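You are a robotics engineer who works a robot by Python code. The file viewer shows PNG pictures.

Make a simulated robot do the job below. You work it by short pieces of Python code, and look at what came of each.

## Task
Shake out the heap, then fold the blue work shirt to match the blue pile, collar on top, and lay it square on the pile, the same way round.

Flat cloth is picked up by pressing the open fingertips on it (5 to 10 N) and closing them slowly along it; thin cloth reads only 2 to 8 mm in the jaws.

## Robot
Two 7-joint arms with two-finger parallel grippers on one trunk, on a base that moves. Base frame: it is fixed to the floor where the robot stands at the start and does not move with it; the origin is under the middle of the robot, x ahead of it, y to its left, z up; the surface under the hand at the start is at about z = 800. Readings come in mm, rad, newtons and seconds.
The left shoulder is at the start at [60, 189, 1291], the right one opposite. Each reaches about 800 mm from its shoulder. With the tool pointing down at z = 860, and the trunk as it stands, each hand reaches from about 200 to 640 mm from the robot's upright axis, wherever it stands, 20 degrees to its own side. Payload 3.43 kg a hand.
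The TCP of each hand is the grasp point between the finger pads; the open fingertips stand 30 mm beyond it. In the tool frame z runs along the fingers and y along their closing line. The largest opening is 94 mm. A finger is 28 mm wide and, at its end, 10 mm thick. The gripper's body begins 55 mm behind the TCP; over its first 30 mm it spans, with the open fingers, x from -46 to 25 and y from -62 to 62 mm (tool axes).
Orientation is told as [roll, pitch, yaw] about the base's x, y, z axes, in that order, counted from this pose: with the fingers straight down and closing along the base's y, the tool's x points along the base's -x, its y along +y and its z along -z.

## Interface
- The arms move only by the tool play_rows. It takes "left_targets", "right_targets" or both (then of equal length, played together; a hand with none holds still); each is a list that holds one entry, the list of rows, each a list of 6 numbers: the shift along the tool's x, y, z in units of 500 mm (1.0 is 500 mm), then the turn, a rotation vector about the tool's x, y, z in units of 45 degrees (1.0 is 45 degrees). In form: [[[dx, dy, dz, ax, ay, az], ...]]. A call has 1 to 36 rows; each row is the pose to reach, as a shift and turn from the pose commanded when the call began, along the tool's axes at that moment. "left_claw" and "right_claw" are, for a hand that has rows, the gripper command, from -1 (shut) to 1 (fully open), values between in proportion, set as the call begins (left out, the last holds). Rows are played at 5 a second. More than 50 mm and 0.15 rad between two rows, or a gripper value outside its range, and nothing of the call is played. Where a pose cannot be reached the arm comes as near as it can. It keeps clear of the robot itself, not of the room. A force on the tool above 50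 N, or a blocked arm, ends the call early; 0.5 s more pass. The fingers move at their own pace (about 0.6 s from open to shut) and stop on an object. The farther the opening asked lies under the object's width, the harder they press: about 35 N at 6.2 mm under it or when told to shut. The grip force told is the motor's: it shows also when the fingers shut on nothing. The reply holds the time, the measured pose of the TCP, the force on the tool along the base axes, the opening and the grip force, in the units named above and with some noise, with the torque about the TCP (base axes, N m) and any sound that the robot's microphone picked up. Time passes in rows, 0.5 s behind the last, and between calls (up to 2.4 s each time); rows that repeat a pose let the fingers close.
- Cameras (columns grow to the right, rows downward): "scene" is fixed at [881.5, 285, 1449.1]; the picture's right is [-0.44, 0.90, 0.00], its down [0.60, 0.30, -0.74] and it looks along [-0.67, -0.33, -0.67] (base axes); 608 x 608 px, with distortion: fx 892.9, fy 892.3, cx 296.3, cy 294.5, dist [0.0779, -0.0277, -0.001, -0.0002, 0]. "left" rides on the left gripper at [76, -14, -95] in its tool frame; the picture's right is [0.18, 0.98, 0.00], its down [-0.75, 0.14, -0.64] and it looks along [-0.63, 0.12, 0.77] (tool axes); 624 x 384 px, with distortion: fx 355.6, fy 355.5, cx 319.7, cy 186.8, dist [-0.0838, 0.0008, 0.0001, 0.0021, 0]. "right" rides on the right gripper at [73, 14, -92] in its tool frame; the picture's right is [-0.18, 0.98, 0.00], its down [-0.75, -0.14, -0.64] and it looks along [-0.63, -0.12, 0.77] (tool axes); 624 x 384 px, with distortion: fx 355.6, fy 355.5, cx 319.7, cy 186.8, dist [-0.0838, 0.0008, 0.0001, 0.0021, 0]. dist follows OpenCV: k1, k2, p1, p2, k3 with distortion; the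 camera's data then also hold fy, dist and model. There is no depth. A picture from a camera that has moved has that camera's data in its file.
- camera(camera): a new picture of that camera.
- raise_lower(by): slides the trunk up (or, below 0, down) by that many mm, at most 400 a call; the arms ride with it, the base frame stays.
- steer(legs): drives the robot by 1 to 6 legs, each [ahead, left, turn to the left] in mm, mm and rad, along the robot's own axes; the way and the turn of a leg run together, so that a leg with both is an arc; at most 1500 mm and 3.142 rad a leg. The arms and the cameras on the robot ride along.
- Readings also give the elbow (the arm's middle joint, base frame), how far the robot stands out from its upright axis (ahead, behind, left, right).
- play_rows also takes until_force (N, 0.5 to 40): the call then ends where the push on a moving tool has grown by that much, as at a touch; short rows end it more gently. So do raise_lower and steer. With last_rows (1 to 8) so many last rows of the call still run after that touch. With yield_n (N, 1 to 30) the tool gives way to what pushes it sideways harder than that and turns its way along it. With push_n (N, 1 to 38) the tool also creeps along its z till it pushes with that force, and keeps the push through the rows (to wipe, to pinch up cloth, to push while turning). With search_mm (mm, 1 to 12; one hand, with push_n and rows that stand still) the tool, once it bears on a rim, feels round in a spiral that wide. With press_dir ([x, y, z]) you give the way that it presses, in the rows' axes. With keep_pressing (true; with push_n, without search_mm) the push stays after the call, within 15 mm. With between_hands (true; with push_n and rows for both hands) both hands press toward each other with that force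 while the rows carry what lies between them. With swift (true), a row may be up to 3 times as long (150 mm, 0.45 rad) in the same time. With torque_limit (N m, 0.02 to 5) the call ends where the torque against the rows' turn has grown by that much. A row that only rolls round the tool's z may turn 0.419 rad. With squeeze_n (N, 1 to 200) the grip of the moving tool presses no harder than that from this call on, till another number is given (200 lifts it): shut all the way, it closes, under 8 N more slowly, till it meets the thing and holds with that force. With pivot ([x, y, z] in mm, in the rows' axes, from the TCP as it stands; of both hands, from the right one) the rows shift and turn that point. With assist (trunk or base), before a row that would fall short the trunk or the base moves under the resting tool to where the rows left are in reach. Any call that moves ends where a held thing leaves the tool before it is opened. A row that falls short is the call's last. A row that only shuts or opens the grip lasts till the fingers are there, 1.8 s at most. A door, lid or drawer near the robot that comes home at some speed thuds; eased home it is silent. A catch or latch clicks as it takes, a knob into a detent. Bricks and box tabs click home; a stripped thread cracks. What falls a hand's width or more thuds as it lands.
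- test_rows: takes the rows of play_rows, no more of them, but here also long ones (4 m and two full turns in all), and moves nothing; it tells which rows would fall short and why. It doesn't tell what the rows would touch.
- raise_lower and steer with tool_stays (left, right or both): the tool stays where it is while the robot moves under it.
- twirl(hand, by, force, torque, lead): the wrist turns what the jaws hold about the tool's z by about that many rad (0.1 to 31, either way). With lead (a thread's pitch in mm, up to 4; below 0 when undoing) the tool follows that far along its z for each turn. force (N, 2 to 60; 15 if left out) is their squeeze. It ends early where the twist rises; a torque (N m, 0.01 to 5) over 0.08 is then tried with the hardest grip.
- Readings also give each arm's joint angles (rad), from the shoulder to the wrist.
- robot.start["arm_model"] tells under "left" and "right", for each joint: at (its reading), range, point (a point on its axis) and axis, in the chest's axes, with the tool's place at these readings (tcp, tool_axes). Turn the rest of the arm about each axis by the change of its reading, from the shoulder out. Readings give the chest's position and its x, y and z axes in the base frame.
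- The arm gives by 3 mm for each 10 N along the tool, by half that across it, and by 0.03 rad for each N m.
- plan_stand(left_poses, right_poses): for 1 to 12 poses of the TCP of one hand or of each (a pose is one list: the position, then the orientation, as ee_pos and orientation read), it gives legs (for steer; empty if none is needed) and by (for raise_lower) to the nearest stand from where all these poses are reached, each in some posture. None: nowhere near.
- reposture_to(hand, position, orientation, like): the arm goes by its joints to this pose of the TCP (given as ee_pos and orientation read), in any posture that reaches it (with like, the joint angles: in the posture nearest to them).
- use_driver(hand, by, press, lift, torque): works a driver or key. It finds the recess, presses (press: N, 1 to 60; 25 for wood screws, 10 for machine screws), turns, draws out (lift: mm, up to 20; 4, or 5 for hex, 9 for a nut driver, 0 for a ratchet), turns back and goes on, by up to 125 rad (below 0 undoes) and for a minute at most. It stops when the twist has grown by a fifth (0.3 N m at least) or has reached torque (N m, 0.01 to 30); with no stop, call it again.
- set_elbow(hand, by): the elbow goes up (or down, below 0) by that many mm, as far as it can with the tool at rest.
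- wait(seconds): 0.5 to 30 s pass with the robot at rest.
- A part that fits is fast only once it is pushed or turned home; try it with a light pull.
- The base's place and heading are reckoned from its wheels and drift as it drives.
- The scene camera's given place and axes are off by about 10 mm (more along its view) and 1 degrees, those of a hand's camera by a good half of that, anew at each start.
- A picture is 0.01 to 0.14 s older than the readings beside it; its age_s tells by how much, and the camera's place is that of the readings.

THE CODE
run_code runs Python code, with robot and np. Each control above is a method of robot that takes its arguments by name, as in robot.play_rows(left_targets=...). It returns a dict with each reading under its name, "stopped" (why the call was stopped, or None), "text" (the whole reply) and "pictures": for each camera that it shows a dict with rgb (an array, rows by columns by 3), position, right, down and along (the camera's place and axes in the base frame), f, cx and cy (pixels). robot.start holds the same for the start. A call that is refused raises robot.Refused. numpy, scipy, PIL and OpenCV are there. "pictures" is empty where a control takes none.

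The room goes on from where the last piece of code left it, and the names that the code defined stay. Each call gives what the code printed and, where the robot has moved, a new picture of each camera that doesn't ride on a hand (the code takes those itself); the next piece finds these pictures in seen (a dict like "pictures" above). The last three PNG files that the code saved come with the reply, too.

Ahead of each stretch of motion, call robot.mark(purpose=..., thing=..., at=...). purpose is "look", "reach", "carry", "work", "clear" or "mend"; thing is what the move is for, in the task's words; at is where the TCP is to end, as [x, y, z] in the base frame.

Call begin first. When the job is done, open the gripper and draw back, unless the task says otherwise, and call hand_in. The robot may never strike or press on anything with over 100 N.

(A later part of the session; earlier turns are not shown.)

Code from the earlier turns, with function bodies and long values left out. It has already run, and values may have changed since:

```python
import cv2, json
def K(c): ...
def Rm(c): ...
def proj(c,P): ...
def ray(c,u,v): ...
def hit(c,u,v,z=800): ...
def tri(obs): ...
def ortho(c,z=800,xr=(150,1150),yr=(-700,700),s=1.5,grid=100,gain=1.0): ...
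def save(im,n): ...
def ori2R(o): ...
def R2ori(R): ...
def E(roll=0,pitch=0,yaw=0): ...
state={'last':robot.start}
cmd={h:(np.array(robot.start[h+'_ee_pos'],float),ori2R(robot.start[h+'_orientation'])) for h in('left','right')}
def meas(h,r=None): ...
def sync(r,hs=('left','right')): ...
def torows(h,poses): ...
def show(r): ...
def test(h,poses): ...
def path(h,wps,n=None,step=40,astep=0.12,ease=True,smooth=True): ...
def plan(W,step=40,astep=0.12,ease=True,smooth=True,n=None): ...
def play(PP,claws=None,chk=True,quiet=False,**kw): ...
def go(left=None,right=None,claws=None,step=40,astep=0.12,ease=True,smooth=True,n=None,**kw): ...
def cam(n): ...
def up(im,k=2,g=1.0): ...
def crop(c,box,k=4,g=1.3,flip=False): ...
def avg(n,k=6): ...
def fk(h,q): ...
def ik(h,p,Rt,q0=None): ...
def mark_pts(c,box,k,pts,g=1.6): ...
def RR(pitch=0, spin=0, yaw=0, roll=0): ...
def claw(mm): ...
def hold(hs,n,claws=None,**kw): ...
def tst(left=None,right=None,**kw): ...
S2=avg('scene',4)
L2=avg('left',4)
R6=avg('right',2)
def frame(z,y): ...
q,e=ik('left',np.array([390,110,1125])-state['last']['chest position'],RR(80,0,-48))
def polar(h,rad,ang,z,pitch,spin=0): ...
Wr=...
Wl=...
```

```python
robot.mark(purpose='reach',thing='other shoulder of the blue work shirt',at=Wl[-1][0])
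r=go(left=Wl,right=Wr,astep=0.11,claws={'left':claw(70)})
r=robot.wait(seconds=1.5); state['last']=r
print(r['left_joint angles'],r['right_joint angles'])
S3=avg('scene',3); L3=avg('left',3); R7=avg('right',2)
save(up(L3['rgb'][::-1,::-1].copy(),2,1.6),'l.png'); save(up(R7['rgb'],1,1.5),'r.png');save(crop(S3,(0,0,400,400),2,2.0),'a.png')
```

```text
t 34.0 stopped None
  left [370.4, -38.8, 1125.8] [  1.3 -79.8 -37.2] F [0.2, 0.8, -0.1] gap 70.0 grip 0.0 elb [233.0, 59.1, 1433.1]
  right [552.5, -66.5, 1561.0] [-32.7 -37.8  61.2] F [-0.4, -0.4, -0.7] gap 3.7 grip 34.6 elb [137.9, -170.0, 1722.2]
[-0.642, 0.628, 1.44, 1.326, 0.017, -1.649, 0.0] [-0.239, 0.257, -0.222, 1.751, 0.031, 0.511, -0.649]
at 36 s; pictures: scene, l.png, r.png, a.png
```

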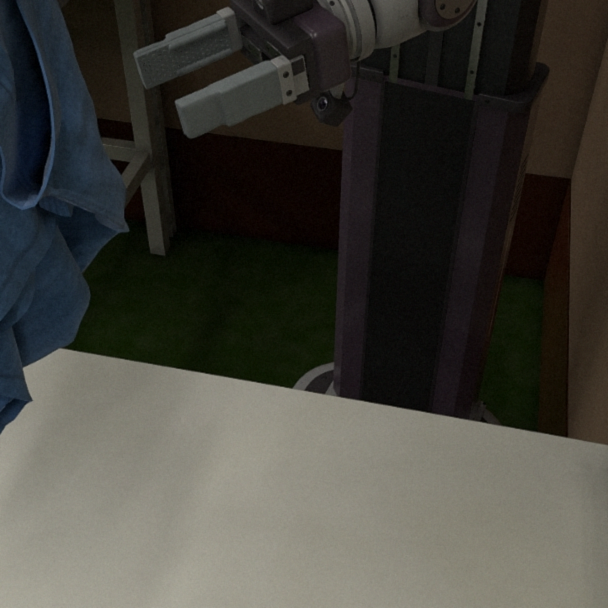

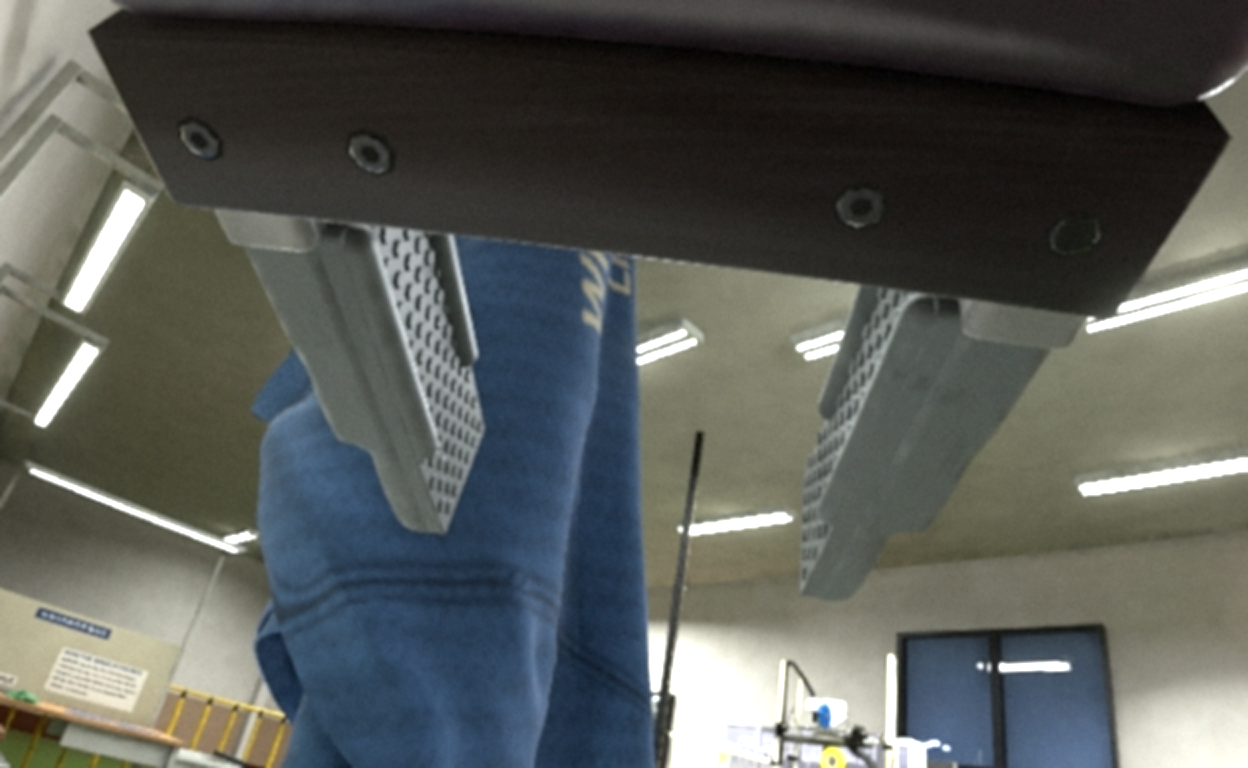

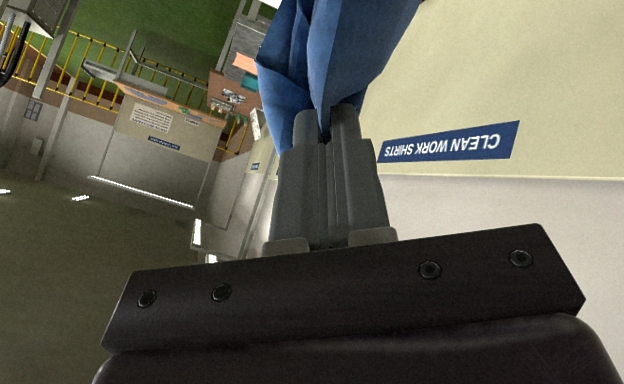

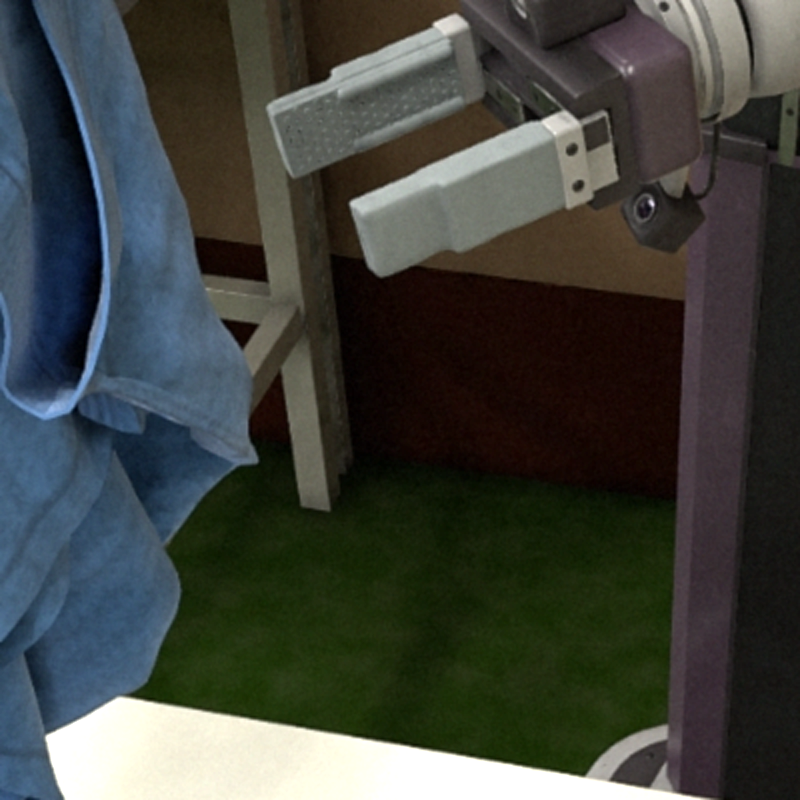

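```python
S3=avg('scene',6); L3=avg('left',6)
def gridcrop(c,box,k,g=1.6,st=20,flip=False):
    im=crop(c,box,k,g); x0,y0,x1,y1=box
    if flip: im=im[::-1,::-1].copy()
    for u in range((x0//st+1)*st,x1,st):
        X=int((u+.5-x0)*k); X=im.shape[1]-1-X if flip else X
        cv2.line(im,(X,0),(X,8),(255,0,0),1); cv2.putText(im,str(u),(X-12,20),0,0.4,(255,0,0),1)
        for v in range((y0//st+1)*st,y1,st):
            Y=int((v+.5-y0)*k); Y=im.shape[0]-1-Y if flip else Y
            cv2.circle(im,(X,Y),1,(255,60,0),-1)
    for v in range((y0//st+1)*st,y1,st):
        Y=int((v+.5-y0)*k); Y=im.shape[0]-1-Y if flip else Y
        cv2.putText(im,str(v),(0,Y+4),0,0.4,(255,0,0),1)
    return im
save(gridcrop(S3,(0,120,160,300),6,2.6),'a.png'); save(gridcrop(L3,(290,0,530,230),4,1.8,flip=True),'b.png')
```

```text
at 36 s; pictures: a.png, b.png
```

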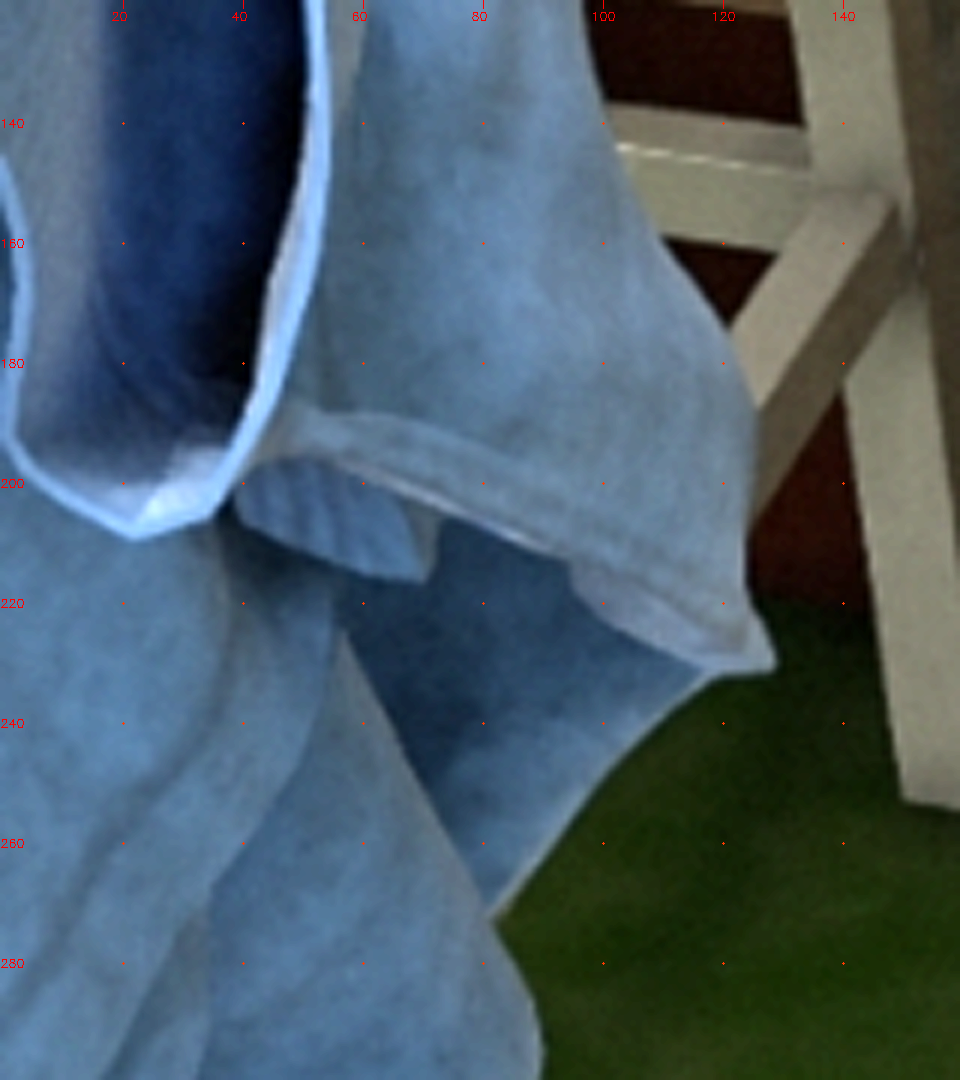

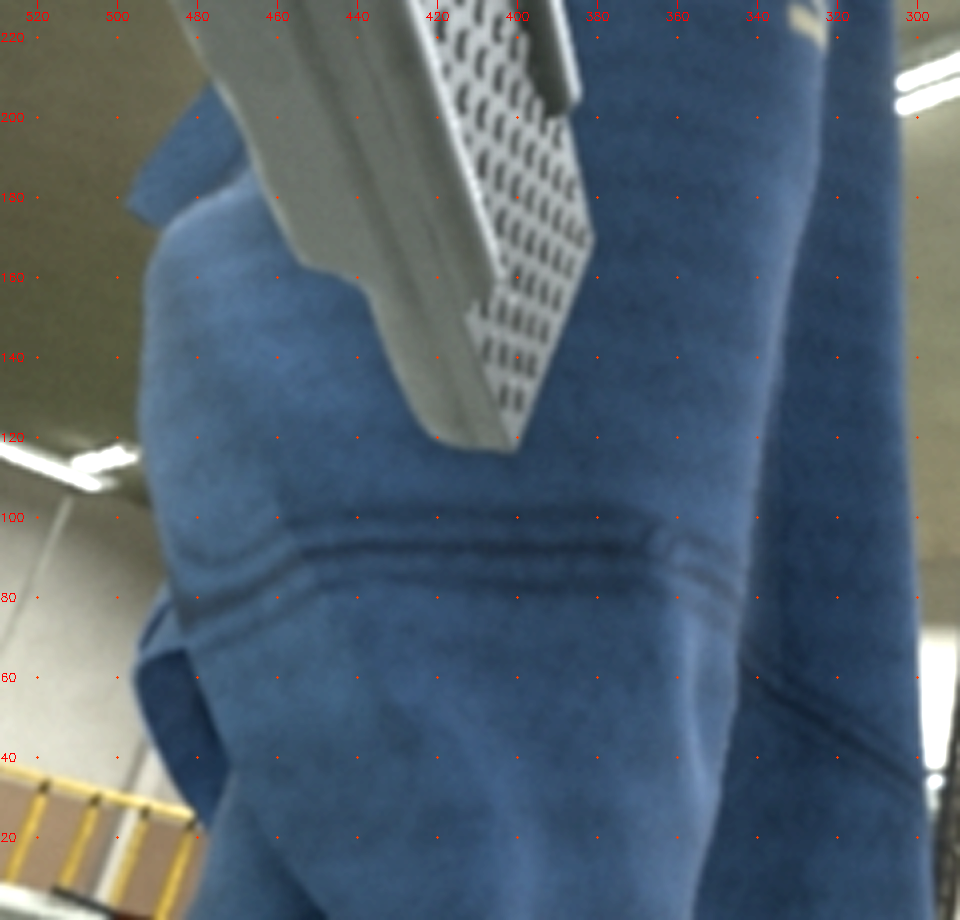

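```python
for s in [(123,226),(128,230),(110,220),(95,212)]:
    p,e=tri([(S3,*s),(L3,484,76)]); print(s,p.round(),np.round(e,1))
for s in [(21,207),(35,205)]:
    p,e=tri([(S3,*s),(L3,497,177)]); print(s,p.round(),np.round(e,1))
for s,l in [((70,195),(493,130)),((50,190),(488,172)),((124,190),(400,93)),((110,160),(350,88)),((70,215),(496,62)),((83,270),(440,0))]:
    p,e=tri([(S3,*s),(L3,*l)]); print(s,l,p.round(),np.round(e,1))
```

```text
(123, 226) [ 518.  -19. 1095.] [1.3 1.3]
(128, 230) [ 516.  -18. 1093.] [3.2 3.2]
(110, 220) [ 523.  -22. 1098.] [2.4 2.4]
(95, 212) [ 529.  -26. 1102.] [6.9 6.9]
(21, 207) [ 624.   10. 1190.] [0.9 0.9]
(35, 205) [ 616.   11. 1186.] [1.6 1.6]
(70, 195) (493, 130) [ 565.  -10. 1143.] [7.4 7.4]
(50, 190) (488, 172) [ 595.    2. 1178.] [0.8 0.8]
(124, 190) (400, 93) [ 477.  -48. 1102.] [12.6 12.6]
(110, 160) (350, 88) [ 456.  -72. 1104.] [10.5 10.5]
(70, 215) (496, 62) [ 543.  -30. 1099.] [15.3 15.3]
(83, 270) (440, 0) [ 524.  -58. 1054.] [7.1 7.1]
at 36 s; pictures: none, as the robot has not moved
```

```python
r=robot.wait(seconds=2); state['last']=r; show(r)
S4=avg('scene',3); L4=avg('left',3); R8=avg('right',2)
save(up(L4['rgb'][::-1,::-1].copy(),2,1.6),'l.png'); save(up(R8['rgb'],2,1.5),'r.png')
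```

```text
t 38.1 stopped None
  left [370.4, -38.8, 1125.8] [  1.3 -79.8 -37.1] F [0.2, 0.7, -0.1] gap 70.0 grip 0.0 elb [233.0, 59.1, 1433.1]
  right [552.4, -66.4, 1561.0] [-32.7 -37.9  61.2] F [-0.1, -0.3, -0.8] gap 3.7 grip 35.6 elb [137.9, -170.0, 1722.2]
at 38 s; pictures: scene, l.png, r.png
```

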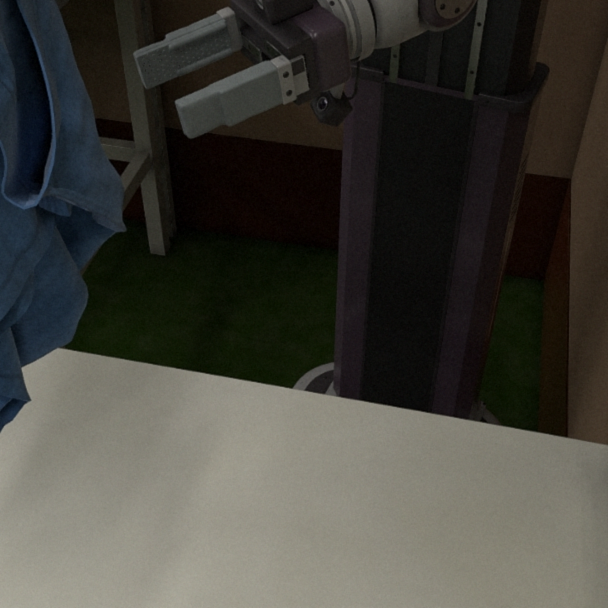

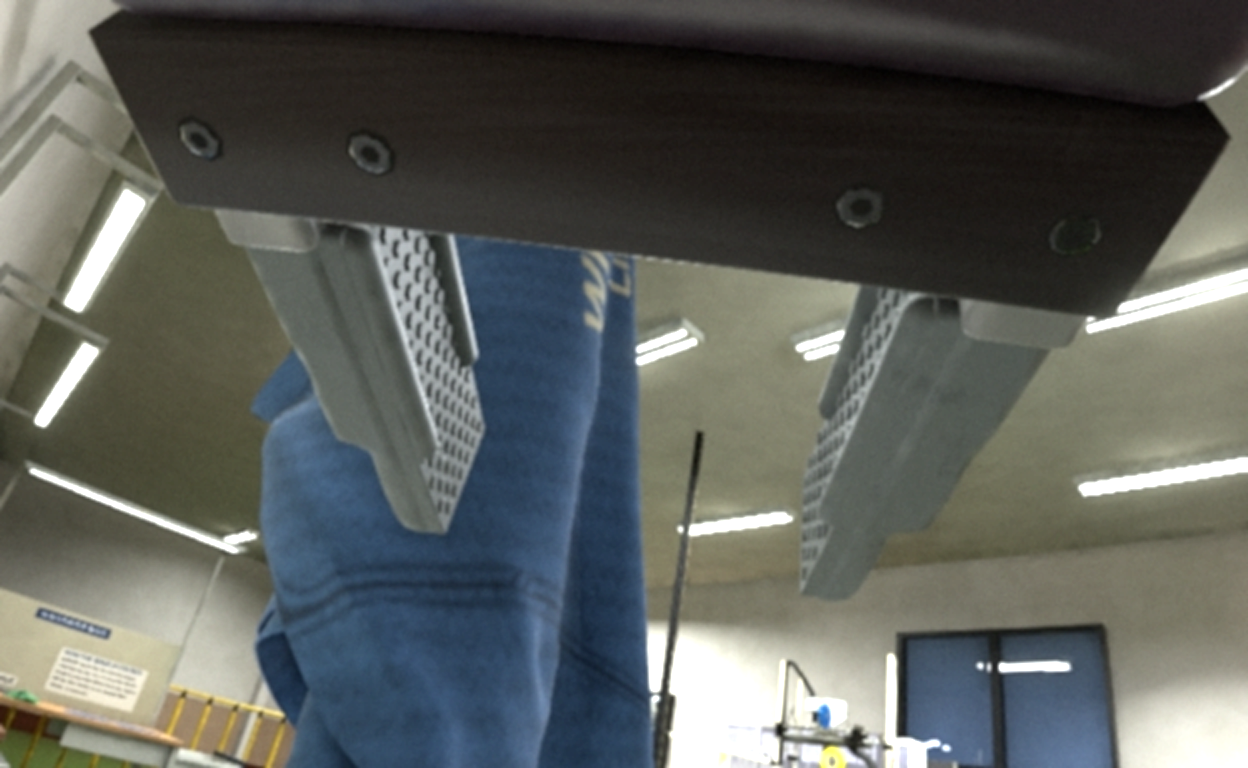

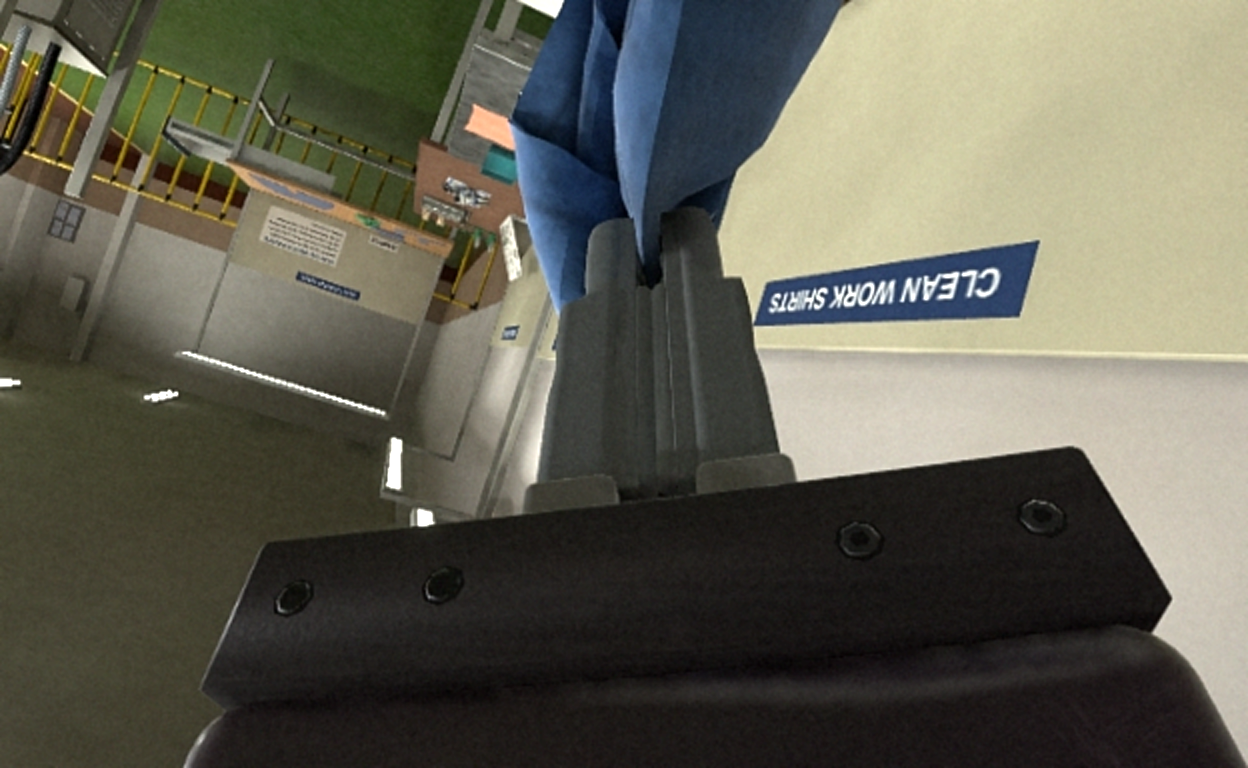

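```python
p0,Rr=cmd['right']; tip0=p0+30*Rr[:,2]; print(tip0)
def yawed(a,tipn,dp=0):
    Rn=RR(48+dp,35,15+a); return (np.array(tipn)-30*Rn[:,2],Rn)
for a,tp,dp in [(90,[545,-55,1540],0),(90,[520,-55,1540],0),(75,[530,-55,1540],0),(90,[500,-70,1520],0),(75,[500,-70,1520],0),(90,[500,-70,1500],-8)]:
    Wr=[yawed(a*f,tip0+(np.array(tp)-tip0)*f,dp*f) for f in(.33,.66,1)]
    print(a,tp,dp,end=' '); tst(right=Wr,astep=0.11)
```

```text
[ 576.53468339  -59.22979898 1539.92608181]
90 [545, -55, 1540] 0 16 right hand would fall short: row 7, 8, 9, 10, 11, 12, 13, 14, 15, 16 (row 7: joint 6 at its end (1 is at the shoulder); short by 1.0 mm and 0.052 rad; no clear posture reaches the last pose from here; it does with the base 100.0 mm ahead and 0.0 to the left; it does with the tool turned by [0.367, -0.192, -0.314] rad about the base axes; with assist the robot looks for a place from which the rows are in reach)
90 [520, -55, 1540] 0 16 right hand would fall short: row 8, 9, 10, 11, 12, 13, 14, 15, 16 (row 8: joint 6 at its end (1 is at the shoulder); short by 3.0 mm and 0.157 rad; another posture of the arm reaches the last pose; with assist the robot looks for a place from which the rows are in reach)
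75 [530, -55, 1540] 0 14 right hand would fall short: row 8, 9, 10, 11, 12, 13, 14 (row 8: joint 6 at its end (1 is at the shoulder); short by 3.0 mm and 0.122 rad; another posture of the arm reaches the last pose; with assist the robot looks for a place from which the rows are in reach)
90 [500, -70, 1520] 0 16 right hand would fall short: row 8, 9, 10, 11, 12, 13, 14, 15, 16 (row 8: joint 6 at its end (1 is at the shoulder); short by 5.0 mm and 0.14 rad; another posture of the arm reaches the last pose; with assist the robot looks for a place from which the rows are in reach)
75 [500, -70, 1520] 0 14 right hand would fall short: row 8, 9, 10, 11, 12, 13, 14 (row 8: joint 6 at its end (1 is at the shoulder); short by 5.0 mm and 0.105 rad; another posture of the arm reaches the last pose; with assist the robot looks for a place from which the rows are in reach)
90 [500, -70, 1500] -8 16 right hand would fall short: row 8, 9, 10, 11, 12, 13, 14, 15, 16 (row 8: joint 6 at its end (1 is at the shoulder); short by 5.0 mm and 0.14 rad; another posture of the arm reaches the last pose; with assist the robot looks for a place from which the rows are in reach)
at 38 s; pictures: scene
```

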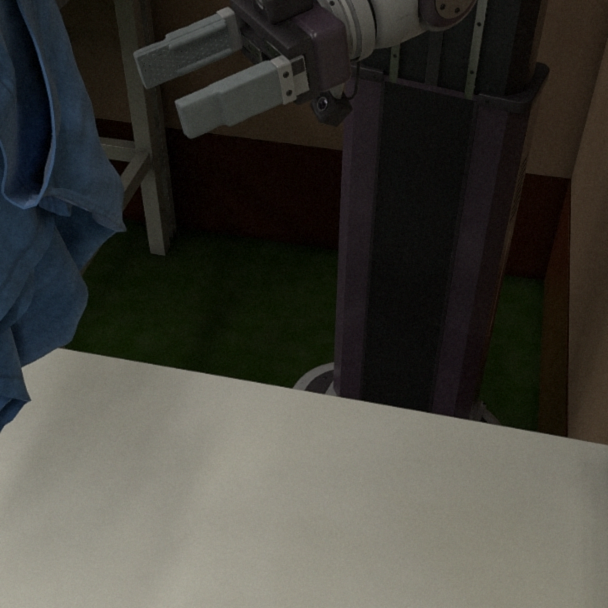

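```python
Rn=RR(46,105,25); Wr=[(np.array([570,-62,1540])-30*Rn[:,2],Rn)]
robot.mark(purpose='work',thing='blue work shirt (turn its free shoulder to the left hand)',at=list(Wr[-1][0]))
r=go(right=Wr,astep=0.11)
r=robot.wait(seconds=1.5); state['last']=r
print(r['right_joint angles'])
S4=avg('scene',4); L4=avg('left',4); R8=avg('right',2)
save(up(L4['rgb'][::-1,::-1].copy(),2,1.6),'l.png'); save(up(R8['rgb'],1,1.5),'r.png');save(crop(S4,(0,0,400,400),2,2.0),'a.png')
```

```text
t 41.3 stopped None
  left [369.9, -38.8, 1126.2] [  1.3 -79.8 -37.2] F [0.1, 0.6, -0.2] gap 70.0 grip 0.1 elb [233.1, 59.1, 1433.8]
  right [547.8, -72.6, 1561.9] [-45.2  10.8 125.5] F [-0.1, 0.1, -0.8] gap 3.7 grip 34.9 elb [142.9, -176.0, 1721.0]
[-0.154, 0.258, -0.206, 1.707, 0.353, 0.625, -2.321]
at 43 s; pictures: scene, l.png, r.png, a.png
```

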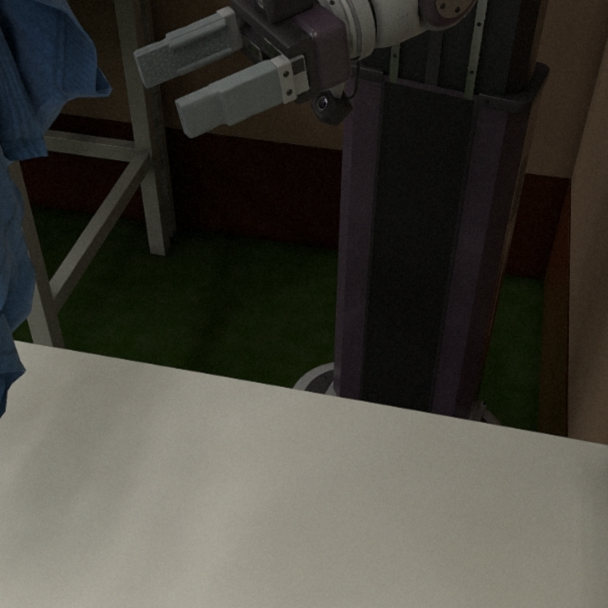

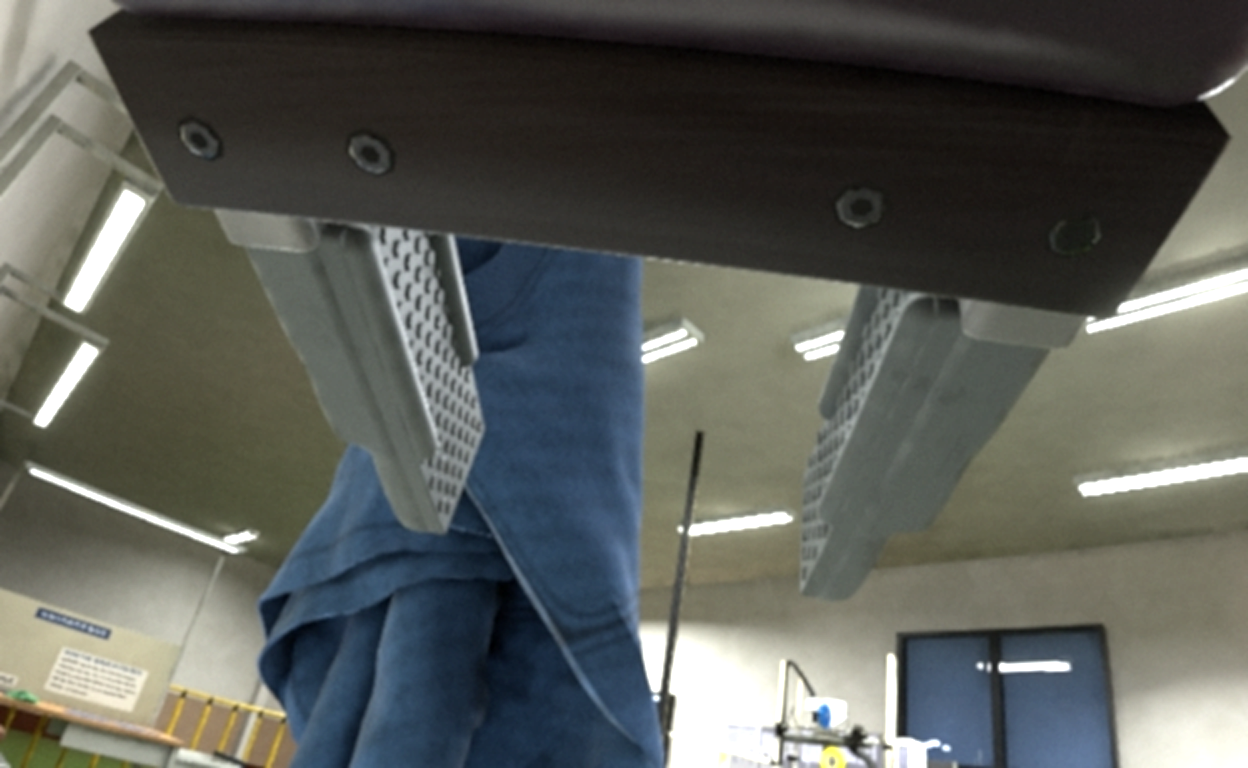

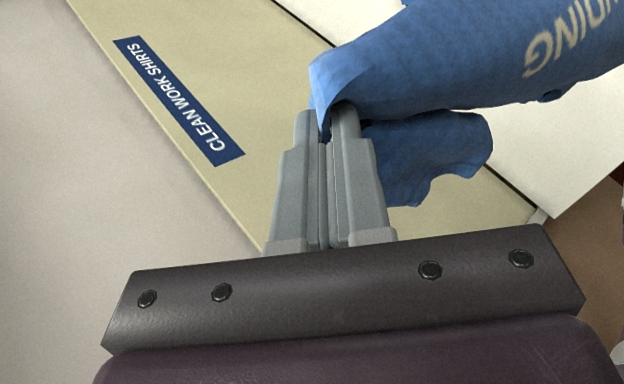

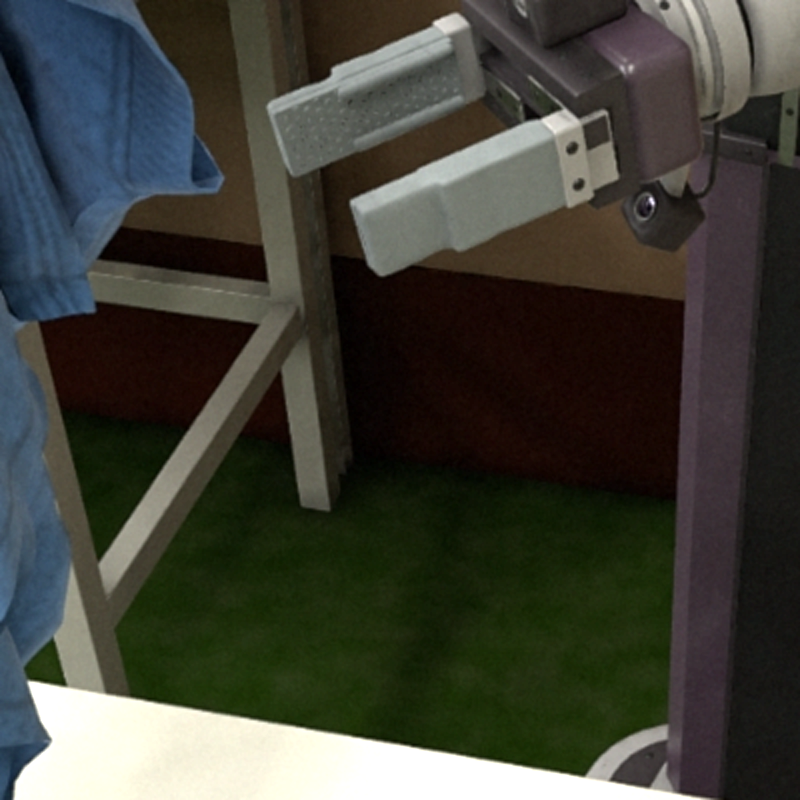

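```python
save(gridcrop(S4,(0,0,160,180),6,2.6),'a.png'); save(gridcrop(L4,(260,0,460,230),4,1.8,flip=True),'b.png')
for n,(u,v) in dict(tip=(341,60),mid=(372,113),sl=(305,12)).items():
    print(n)
    for d in range(150,300,20):
        p=L4['position']+d*ray(L4,u,v); print('  ',d,p.round(),proj(S4,p)[0].round())
```

```text
tip
   150 [ 405.  -59. 1092.] [164. 130.]
   170 [ 422.  -68. 1095.] [140. 134.]
   190 [ 439.  -78. 1098.] [115. 139.]
   210 [ 457.  -87. 1101.] [ 89. 144.]
   230 [ 474.  -97. 1104.] [ 62. 148.]
   250 [ 491. -107. 1107.] [ 34. 154.]
   270 [ 509. -116. 1110.] [  5. 159.]
   290 [ 526. -126. 1114.] [-25. 164.]
mid
   150 [ 409.  -42. 1109.] [179. 117.]
   170 [ 427.  -49. 1115.] [156. 120.]
   190 [ 444.  -56. 1120.] [132. 122.]
   210 [ 462.  -64. 1126.] [107. 125.]
   230 [ 480.  -71. 1131.] [ 81. 128.]
   250 [ 498.  -78. 1136.] [ 54. 131.]
   270 [ 516.  -86. 1142.] [ 25. 135.]
   290 [ 534.  -93. 1147.] [ -5. 138.]
sl
   150 [ 397.  -74. 1077.] [155. 137.]
   170 [ 413.  -86. 1078.] [130. 142.]
   190 [ 430.  -97. 1079.] [104. 148.]
   210 [ 446. -109. 1080.] [ 78. 154.]
   230 [ 462. -121. 1081.] [ 51. 159.]
   250 [ 478. -132. 1082.] [ 24. 165.]
   270 [ 495. -144. 1084.] [ -4. 171.]
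   290 [ 511. -155. 1085.] [-34. 177.]
at 43 s; pictures: a.png, b.png
```

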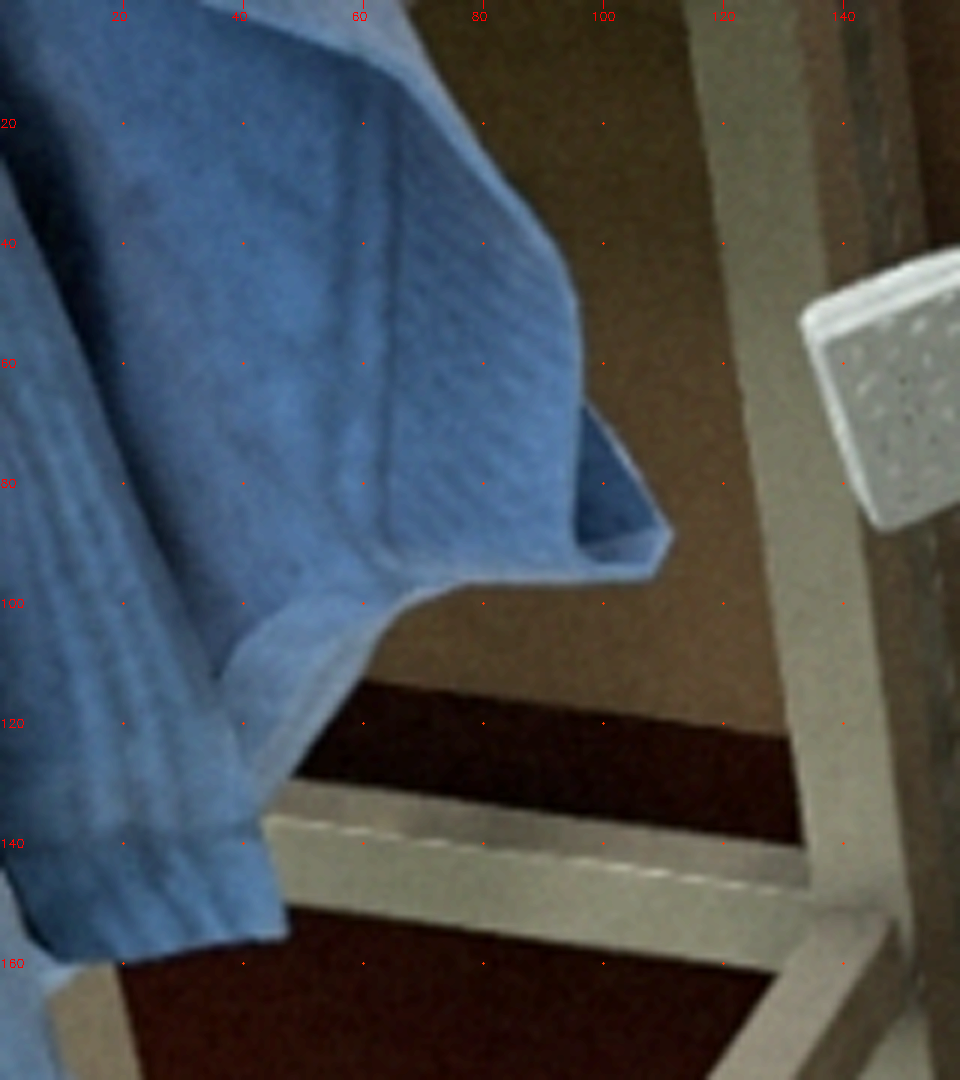

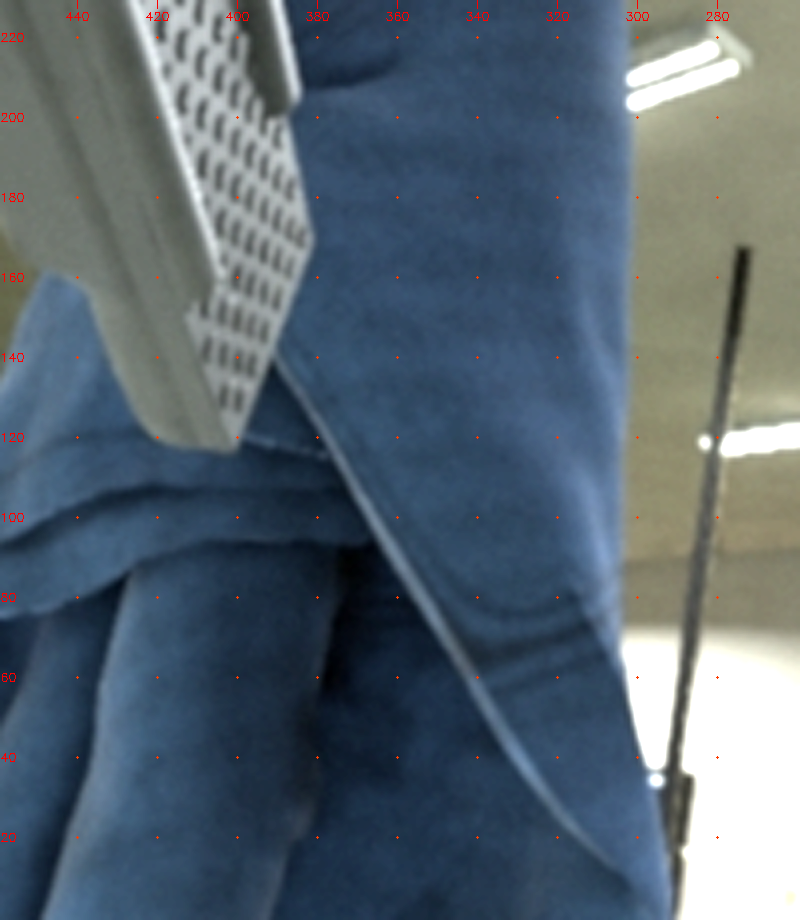

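```python
Rl=RR(90,33,-38); e=np.array([497,-102,1115.]); tipL=e+22*Rl[:,2]
robot.mark(purpose='reach',thing='other shoulder of the blue work shirt',at=list(tipL-30*Rl[:,2]))
r=go(left=[(tipL-(30+52)*Rl[:,2],Rl)],claws={'left':claw(46)},step=25)
L5=avg('left',4);S5=avg('scene',3)
q=dict(e=e,tip=[495,-109,1108],mid=[503,-80,1138],a=tipL+23*Rl[:,1],b=tipL-23*Rl[:,1])
save(mark_pts(L5,(200,0,460,230),4,q,1.8),'a.png');save(mark_pts(S5,(0,0,260,230),4,q,2.4),'b.png')
```

```text
t 45.0 stopped None
  left [449.0, -66.8, 1116.2] [-90.3 -57.2  52.3] F [-0.1, 0.6, -0.1] gap 45.9 grip 0.1 elb [265.2, 70.9, 1388.0]
  right [548.0, -72.6, 1561.8] [-45.2  10.7 125.5] F [-0.2, 0.1, -0.5] gap 3.7 grip 34.5 elb [142.0, -176.1, 1722.1]
at 45 s; pictures: scene, a.png, b.png
```

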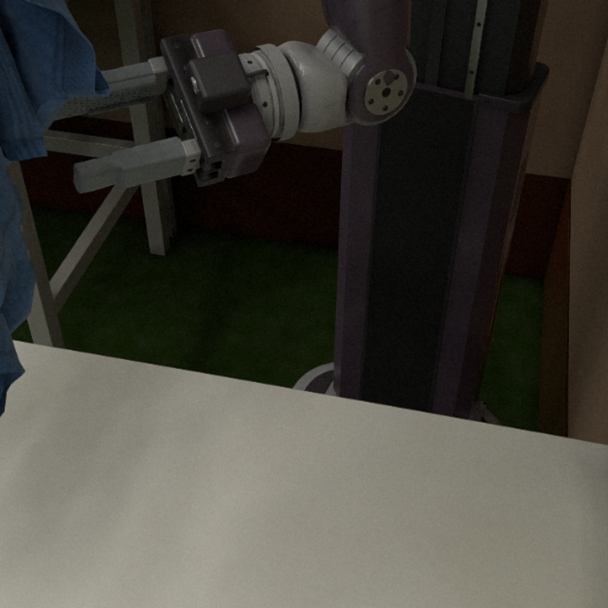

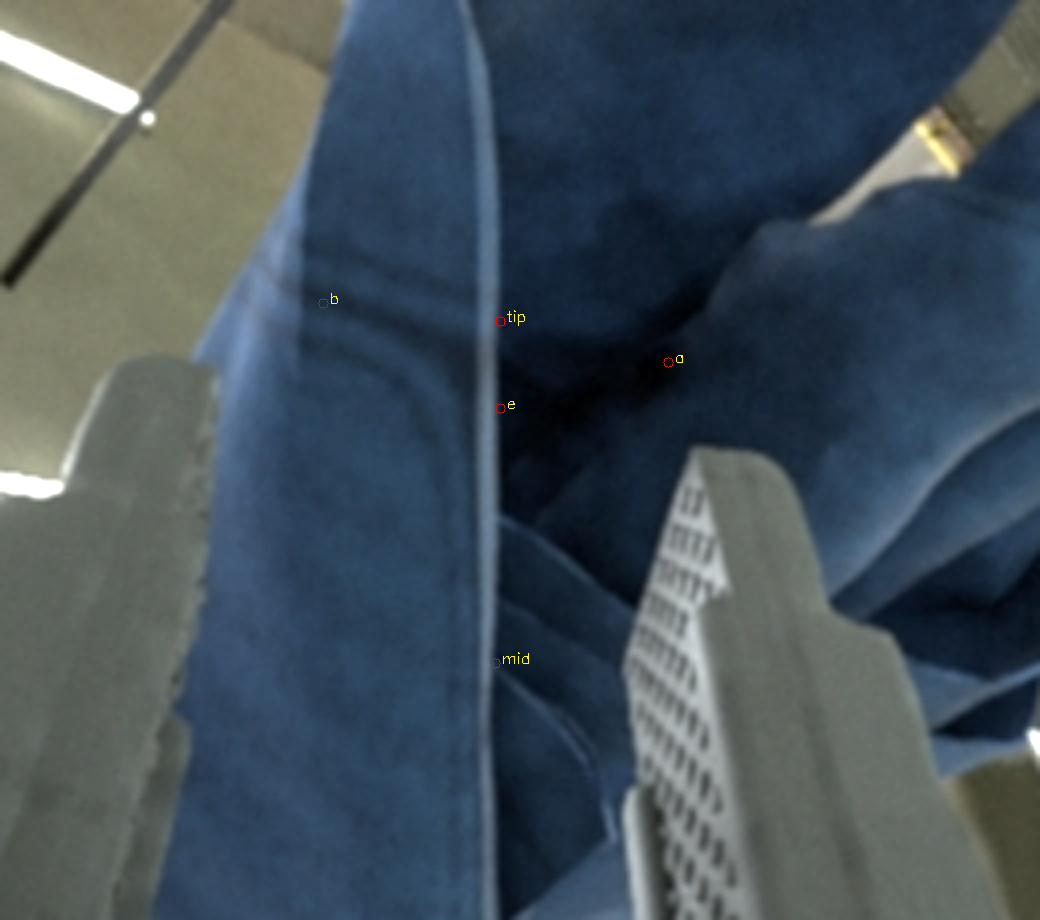

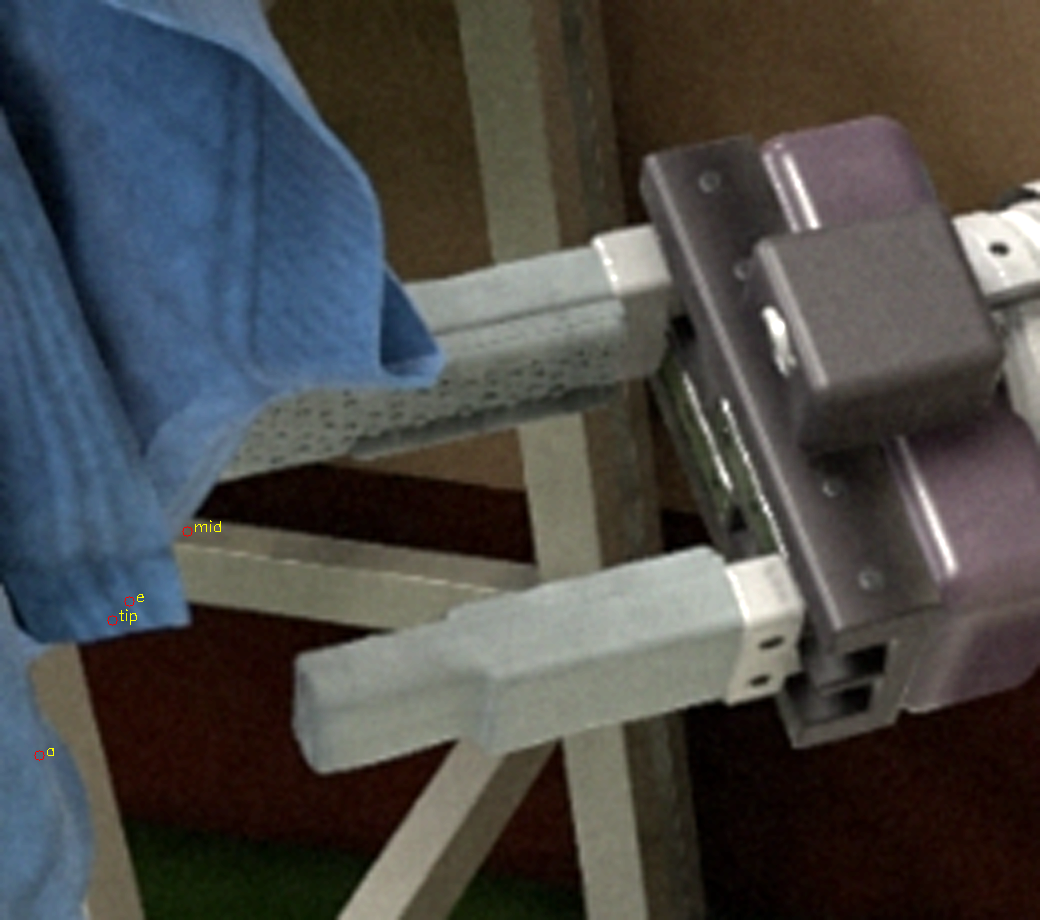

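```python
print(tri([(L4,341,62),(L5,320,85.5)]))
r=go(left=[(tipL-30*Rl[:,2]+2*Rl[:,2]-3*Rl[:,1],Rl)],step=18)
L6=cam('left')
r=hold(['left'],5,{'left':-1})
L7=cam('left'); save(np.vstack([up(L6['rgb'],1.5,1.8),up(L7['rgb'],1.5,1.8)]),'l.png')
```

```text
(array([ 489.88214373, -106.08868566, 1108.99904848]), [0.8095350601129083, 0.8095350601130488])
t 46.4 stopped None
  left [489.3, -102.2, 1118.4] [-90.1 -57.3  52.2] F [-0.2, 0.5, -0.2] gap 45.9 grip 0.0 elb [271.8, 58.2, 1384.1]
  right [548.0, -73.0, 1561.7] [-45.2  10.7 125.5] F [-0.2, -0.1, -0.5] gap 3.7 grip 34.5 elb [142.0, -176.1, 1722.1]
t 48.0 stopped None
  left [488.9, -102.1, 1118.4] [-89.9 -57.3  52. ] F [0.1, 0.5, -0.3] gap 5.8 grip 34.7 elb [272.1, 57.9, 1384.9]
  right [547.9, -72.9, 1561.8] [-45.2  10.7 125.5] F [-0.4, -0.2, -0.5] gap 3.7 grip 35.0 elb [142.0, -176.1, 1722.1]
at 49 s; pictures: scene, l.png
```

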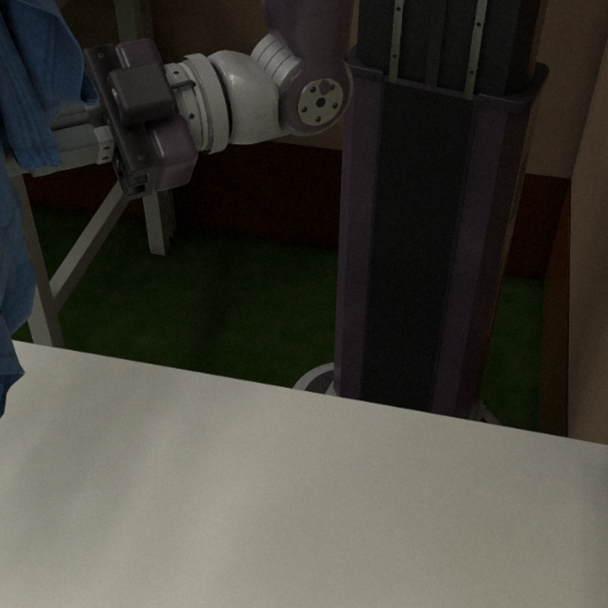

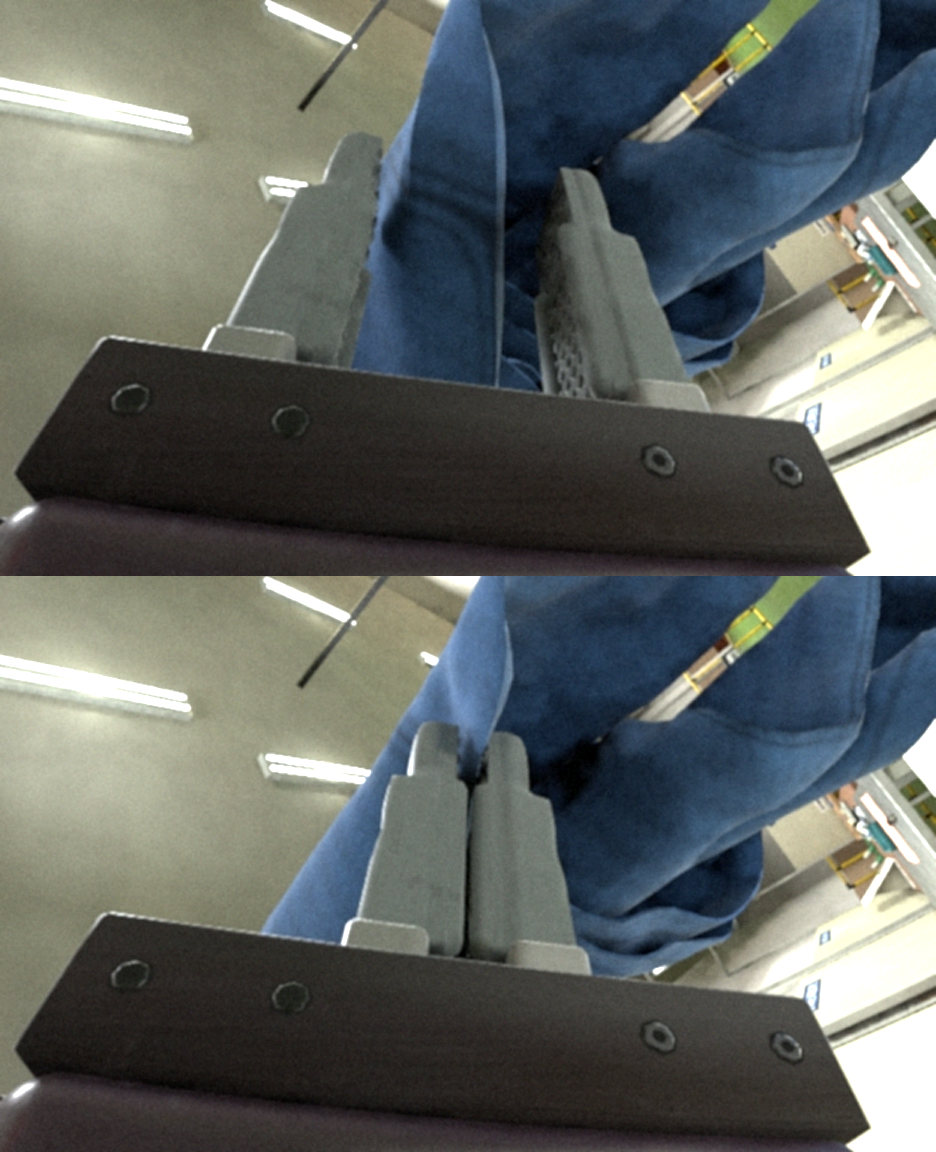

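```python
def tipof(h): return cmd[h][0]+30*cmd[h][1][:,2]
def inpl(h,tip,pitch,netspin):
    sh=np.array([60,189 if h=='left' else -189.]); tip=np.array(tip,float)
    a=np.degrees(np.arctan2(tip[1]-sh[1],tip[0]-sh[0])); Rn=RR(pitch,netspin-a,a); return (tip-30*Rn[:,2],Rn)
print(tipof('left'),tipof('right'),np.linalg.norm(tipof('left')-tipof('right')))
Wl=[inpl('left',[505,-60,1160],85,-15),inpl('left',[495,30,1240],72,-35),inpl('left',[490,100,1370],58,-62),inpl('left',[490,122,1490],50,-90)]
Wr=[inpl('right',[550,-110,1545],46,85),inpl('right',[525,-185,1545],46,25),inpl('right',[500,-255,1520],46,-35),inpl('right',[490,-283,1490],46,-90)]
print([round(np.linalg.norm(a[0]+30*a[1][:,2]-b[0]-30*b[1][:,2])) for a,b in zip(Wl,Wr)])
tst(left=Wl,right=Wr,astep=0.135)
```

```text
[ 514.36324661 -118.75851969 1116.63391711] [ 570.  -62. 1540.] 430.7619041079687
[391, 374, 386, 405]
29 left hand would fall short: row 26, 27, 28, 29 (row 26: the arm can't take that pose from this posture; short by 5.0 mm and 0.017 rad; another posture of the arm reaches the last pose; with assist the robot looks for a place from which the rows are in reach)
right hand would fall short: row 25, 26, 27, 28, 29 (row 25: joint 2, 7 at its end (1 is at the shoulder); short by 4.0 mm and 3.142 rad; another posture of the arm reaches the last pose; with assist the robot looks for a place from which the rows are in reach)
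at 53 s; pictures: scene
```

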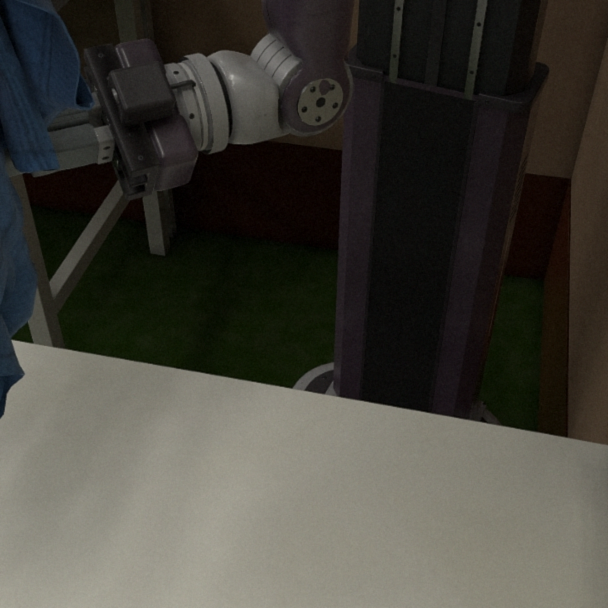

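```python
for x,z,pit in [(490,1490,40),(520,1490,50),(520,1490,42),(490,1450,45),(540,1490,50)]:
    Wl=[inpl('left',[505,-60,1160],85,-15),inpl('left',[505,30,1240],70,-35),inpl('left',[x,100,1370],52,-62),inpl('left',[x,122,z],pit,-90)]
    print(x,z,pit,end=' ');tst(left=Wl,astep=0.135,step=25)
```

```text
490 1490 40 21 left hand would fall short: row 17, 18, 19, 20, 21 (row 17: the arm can't take that pose from this posture; short by 6.0 mm and 0.035 rad; another posture of the arm reaches the last pose; with assist the robot looks for a place from which the rows are in reach)
520 1490 50 21 every row is in reach
520 1490 42 21 left hand would fall short: row 17, 18, 19, 20, 21 (row 17: the arm can't take that pose from this posture; short by 5.0 mm and 0.017 rad; another posture of the arm reaches the last pose; with assist the robot looks for a place from which the rows are in reach)
490 1450 45 20 left hand would fall short: row 18 (row 18: the arm can't take that pose from this posture; short by 11.0 mm and 0.07 rad; another posture of the arm reaches the last pose; with assist the robot looks for a place from which the rows are in reach)
540 1490 50 21 every row is in reach
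at 58 s; pictures: scene
```

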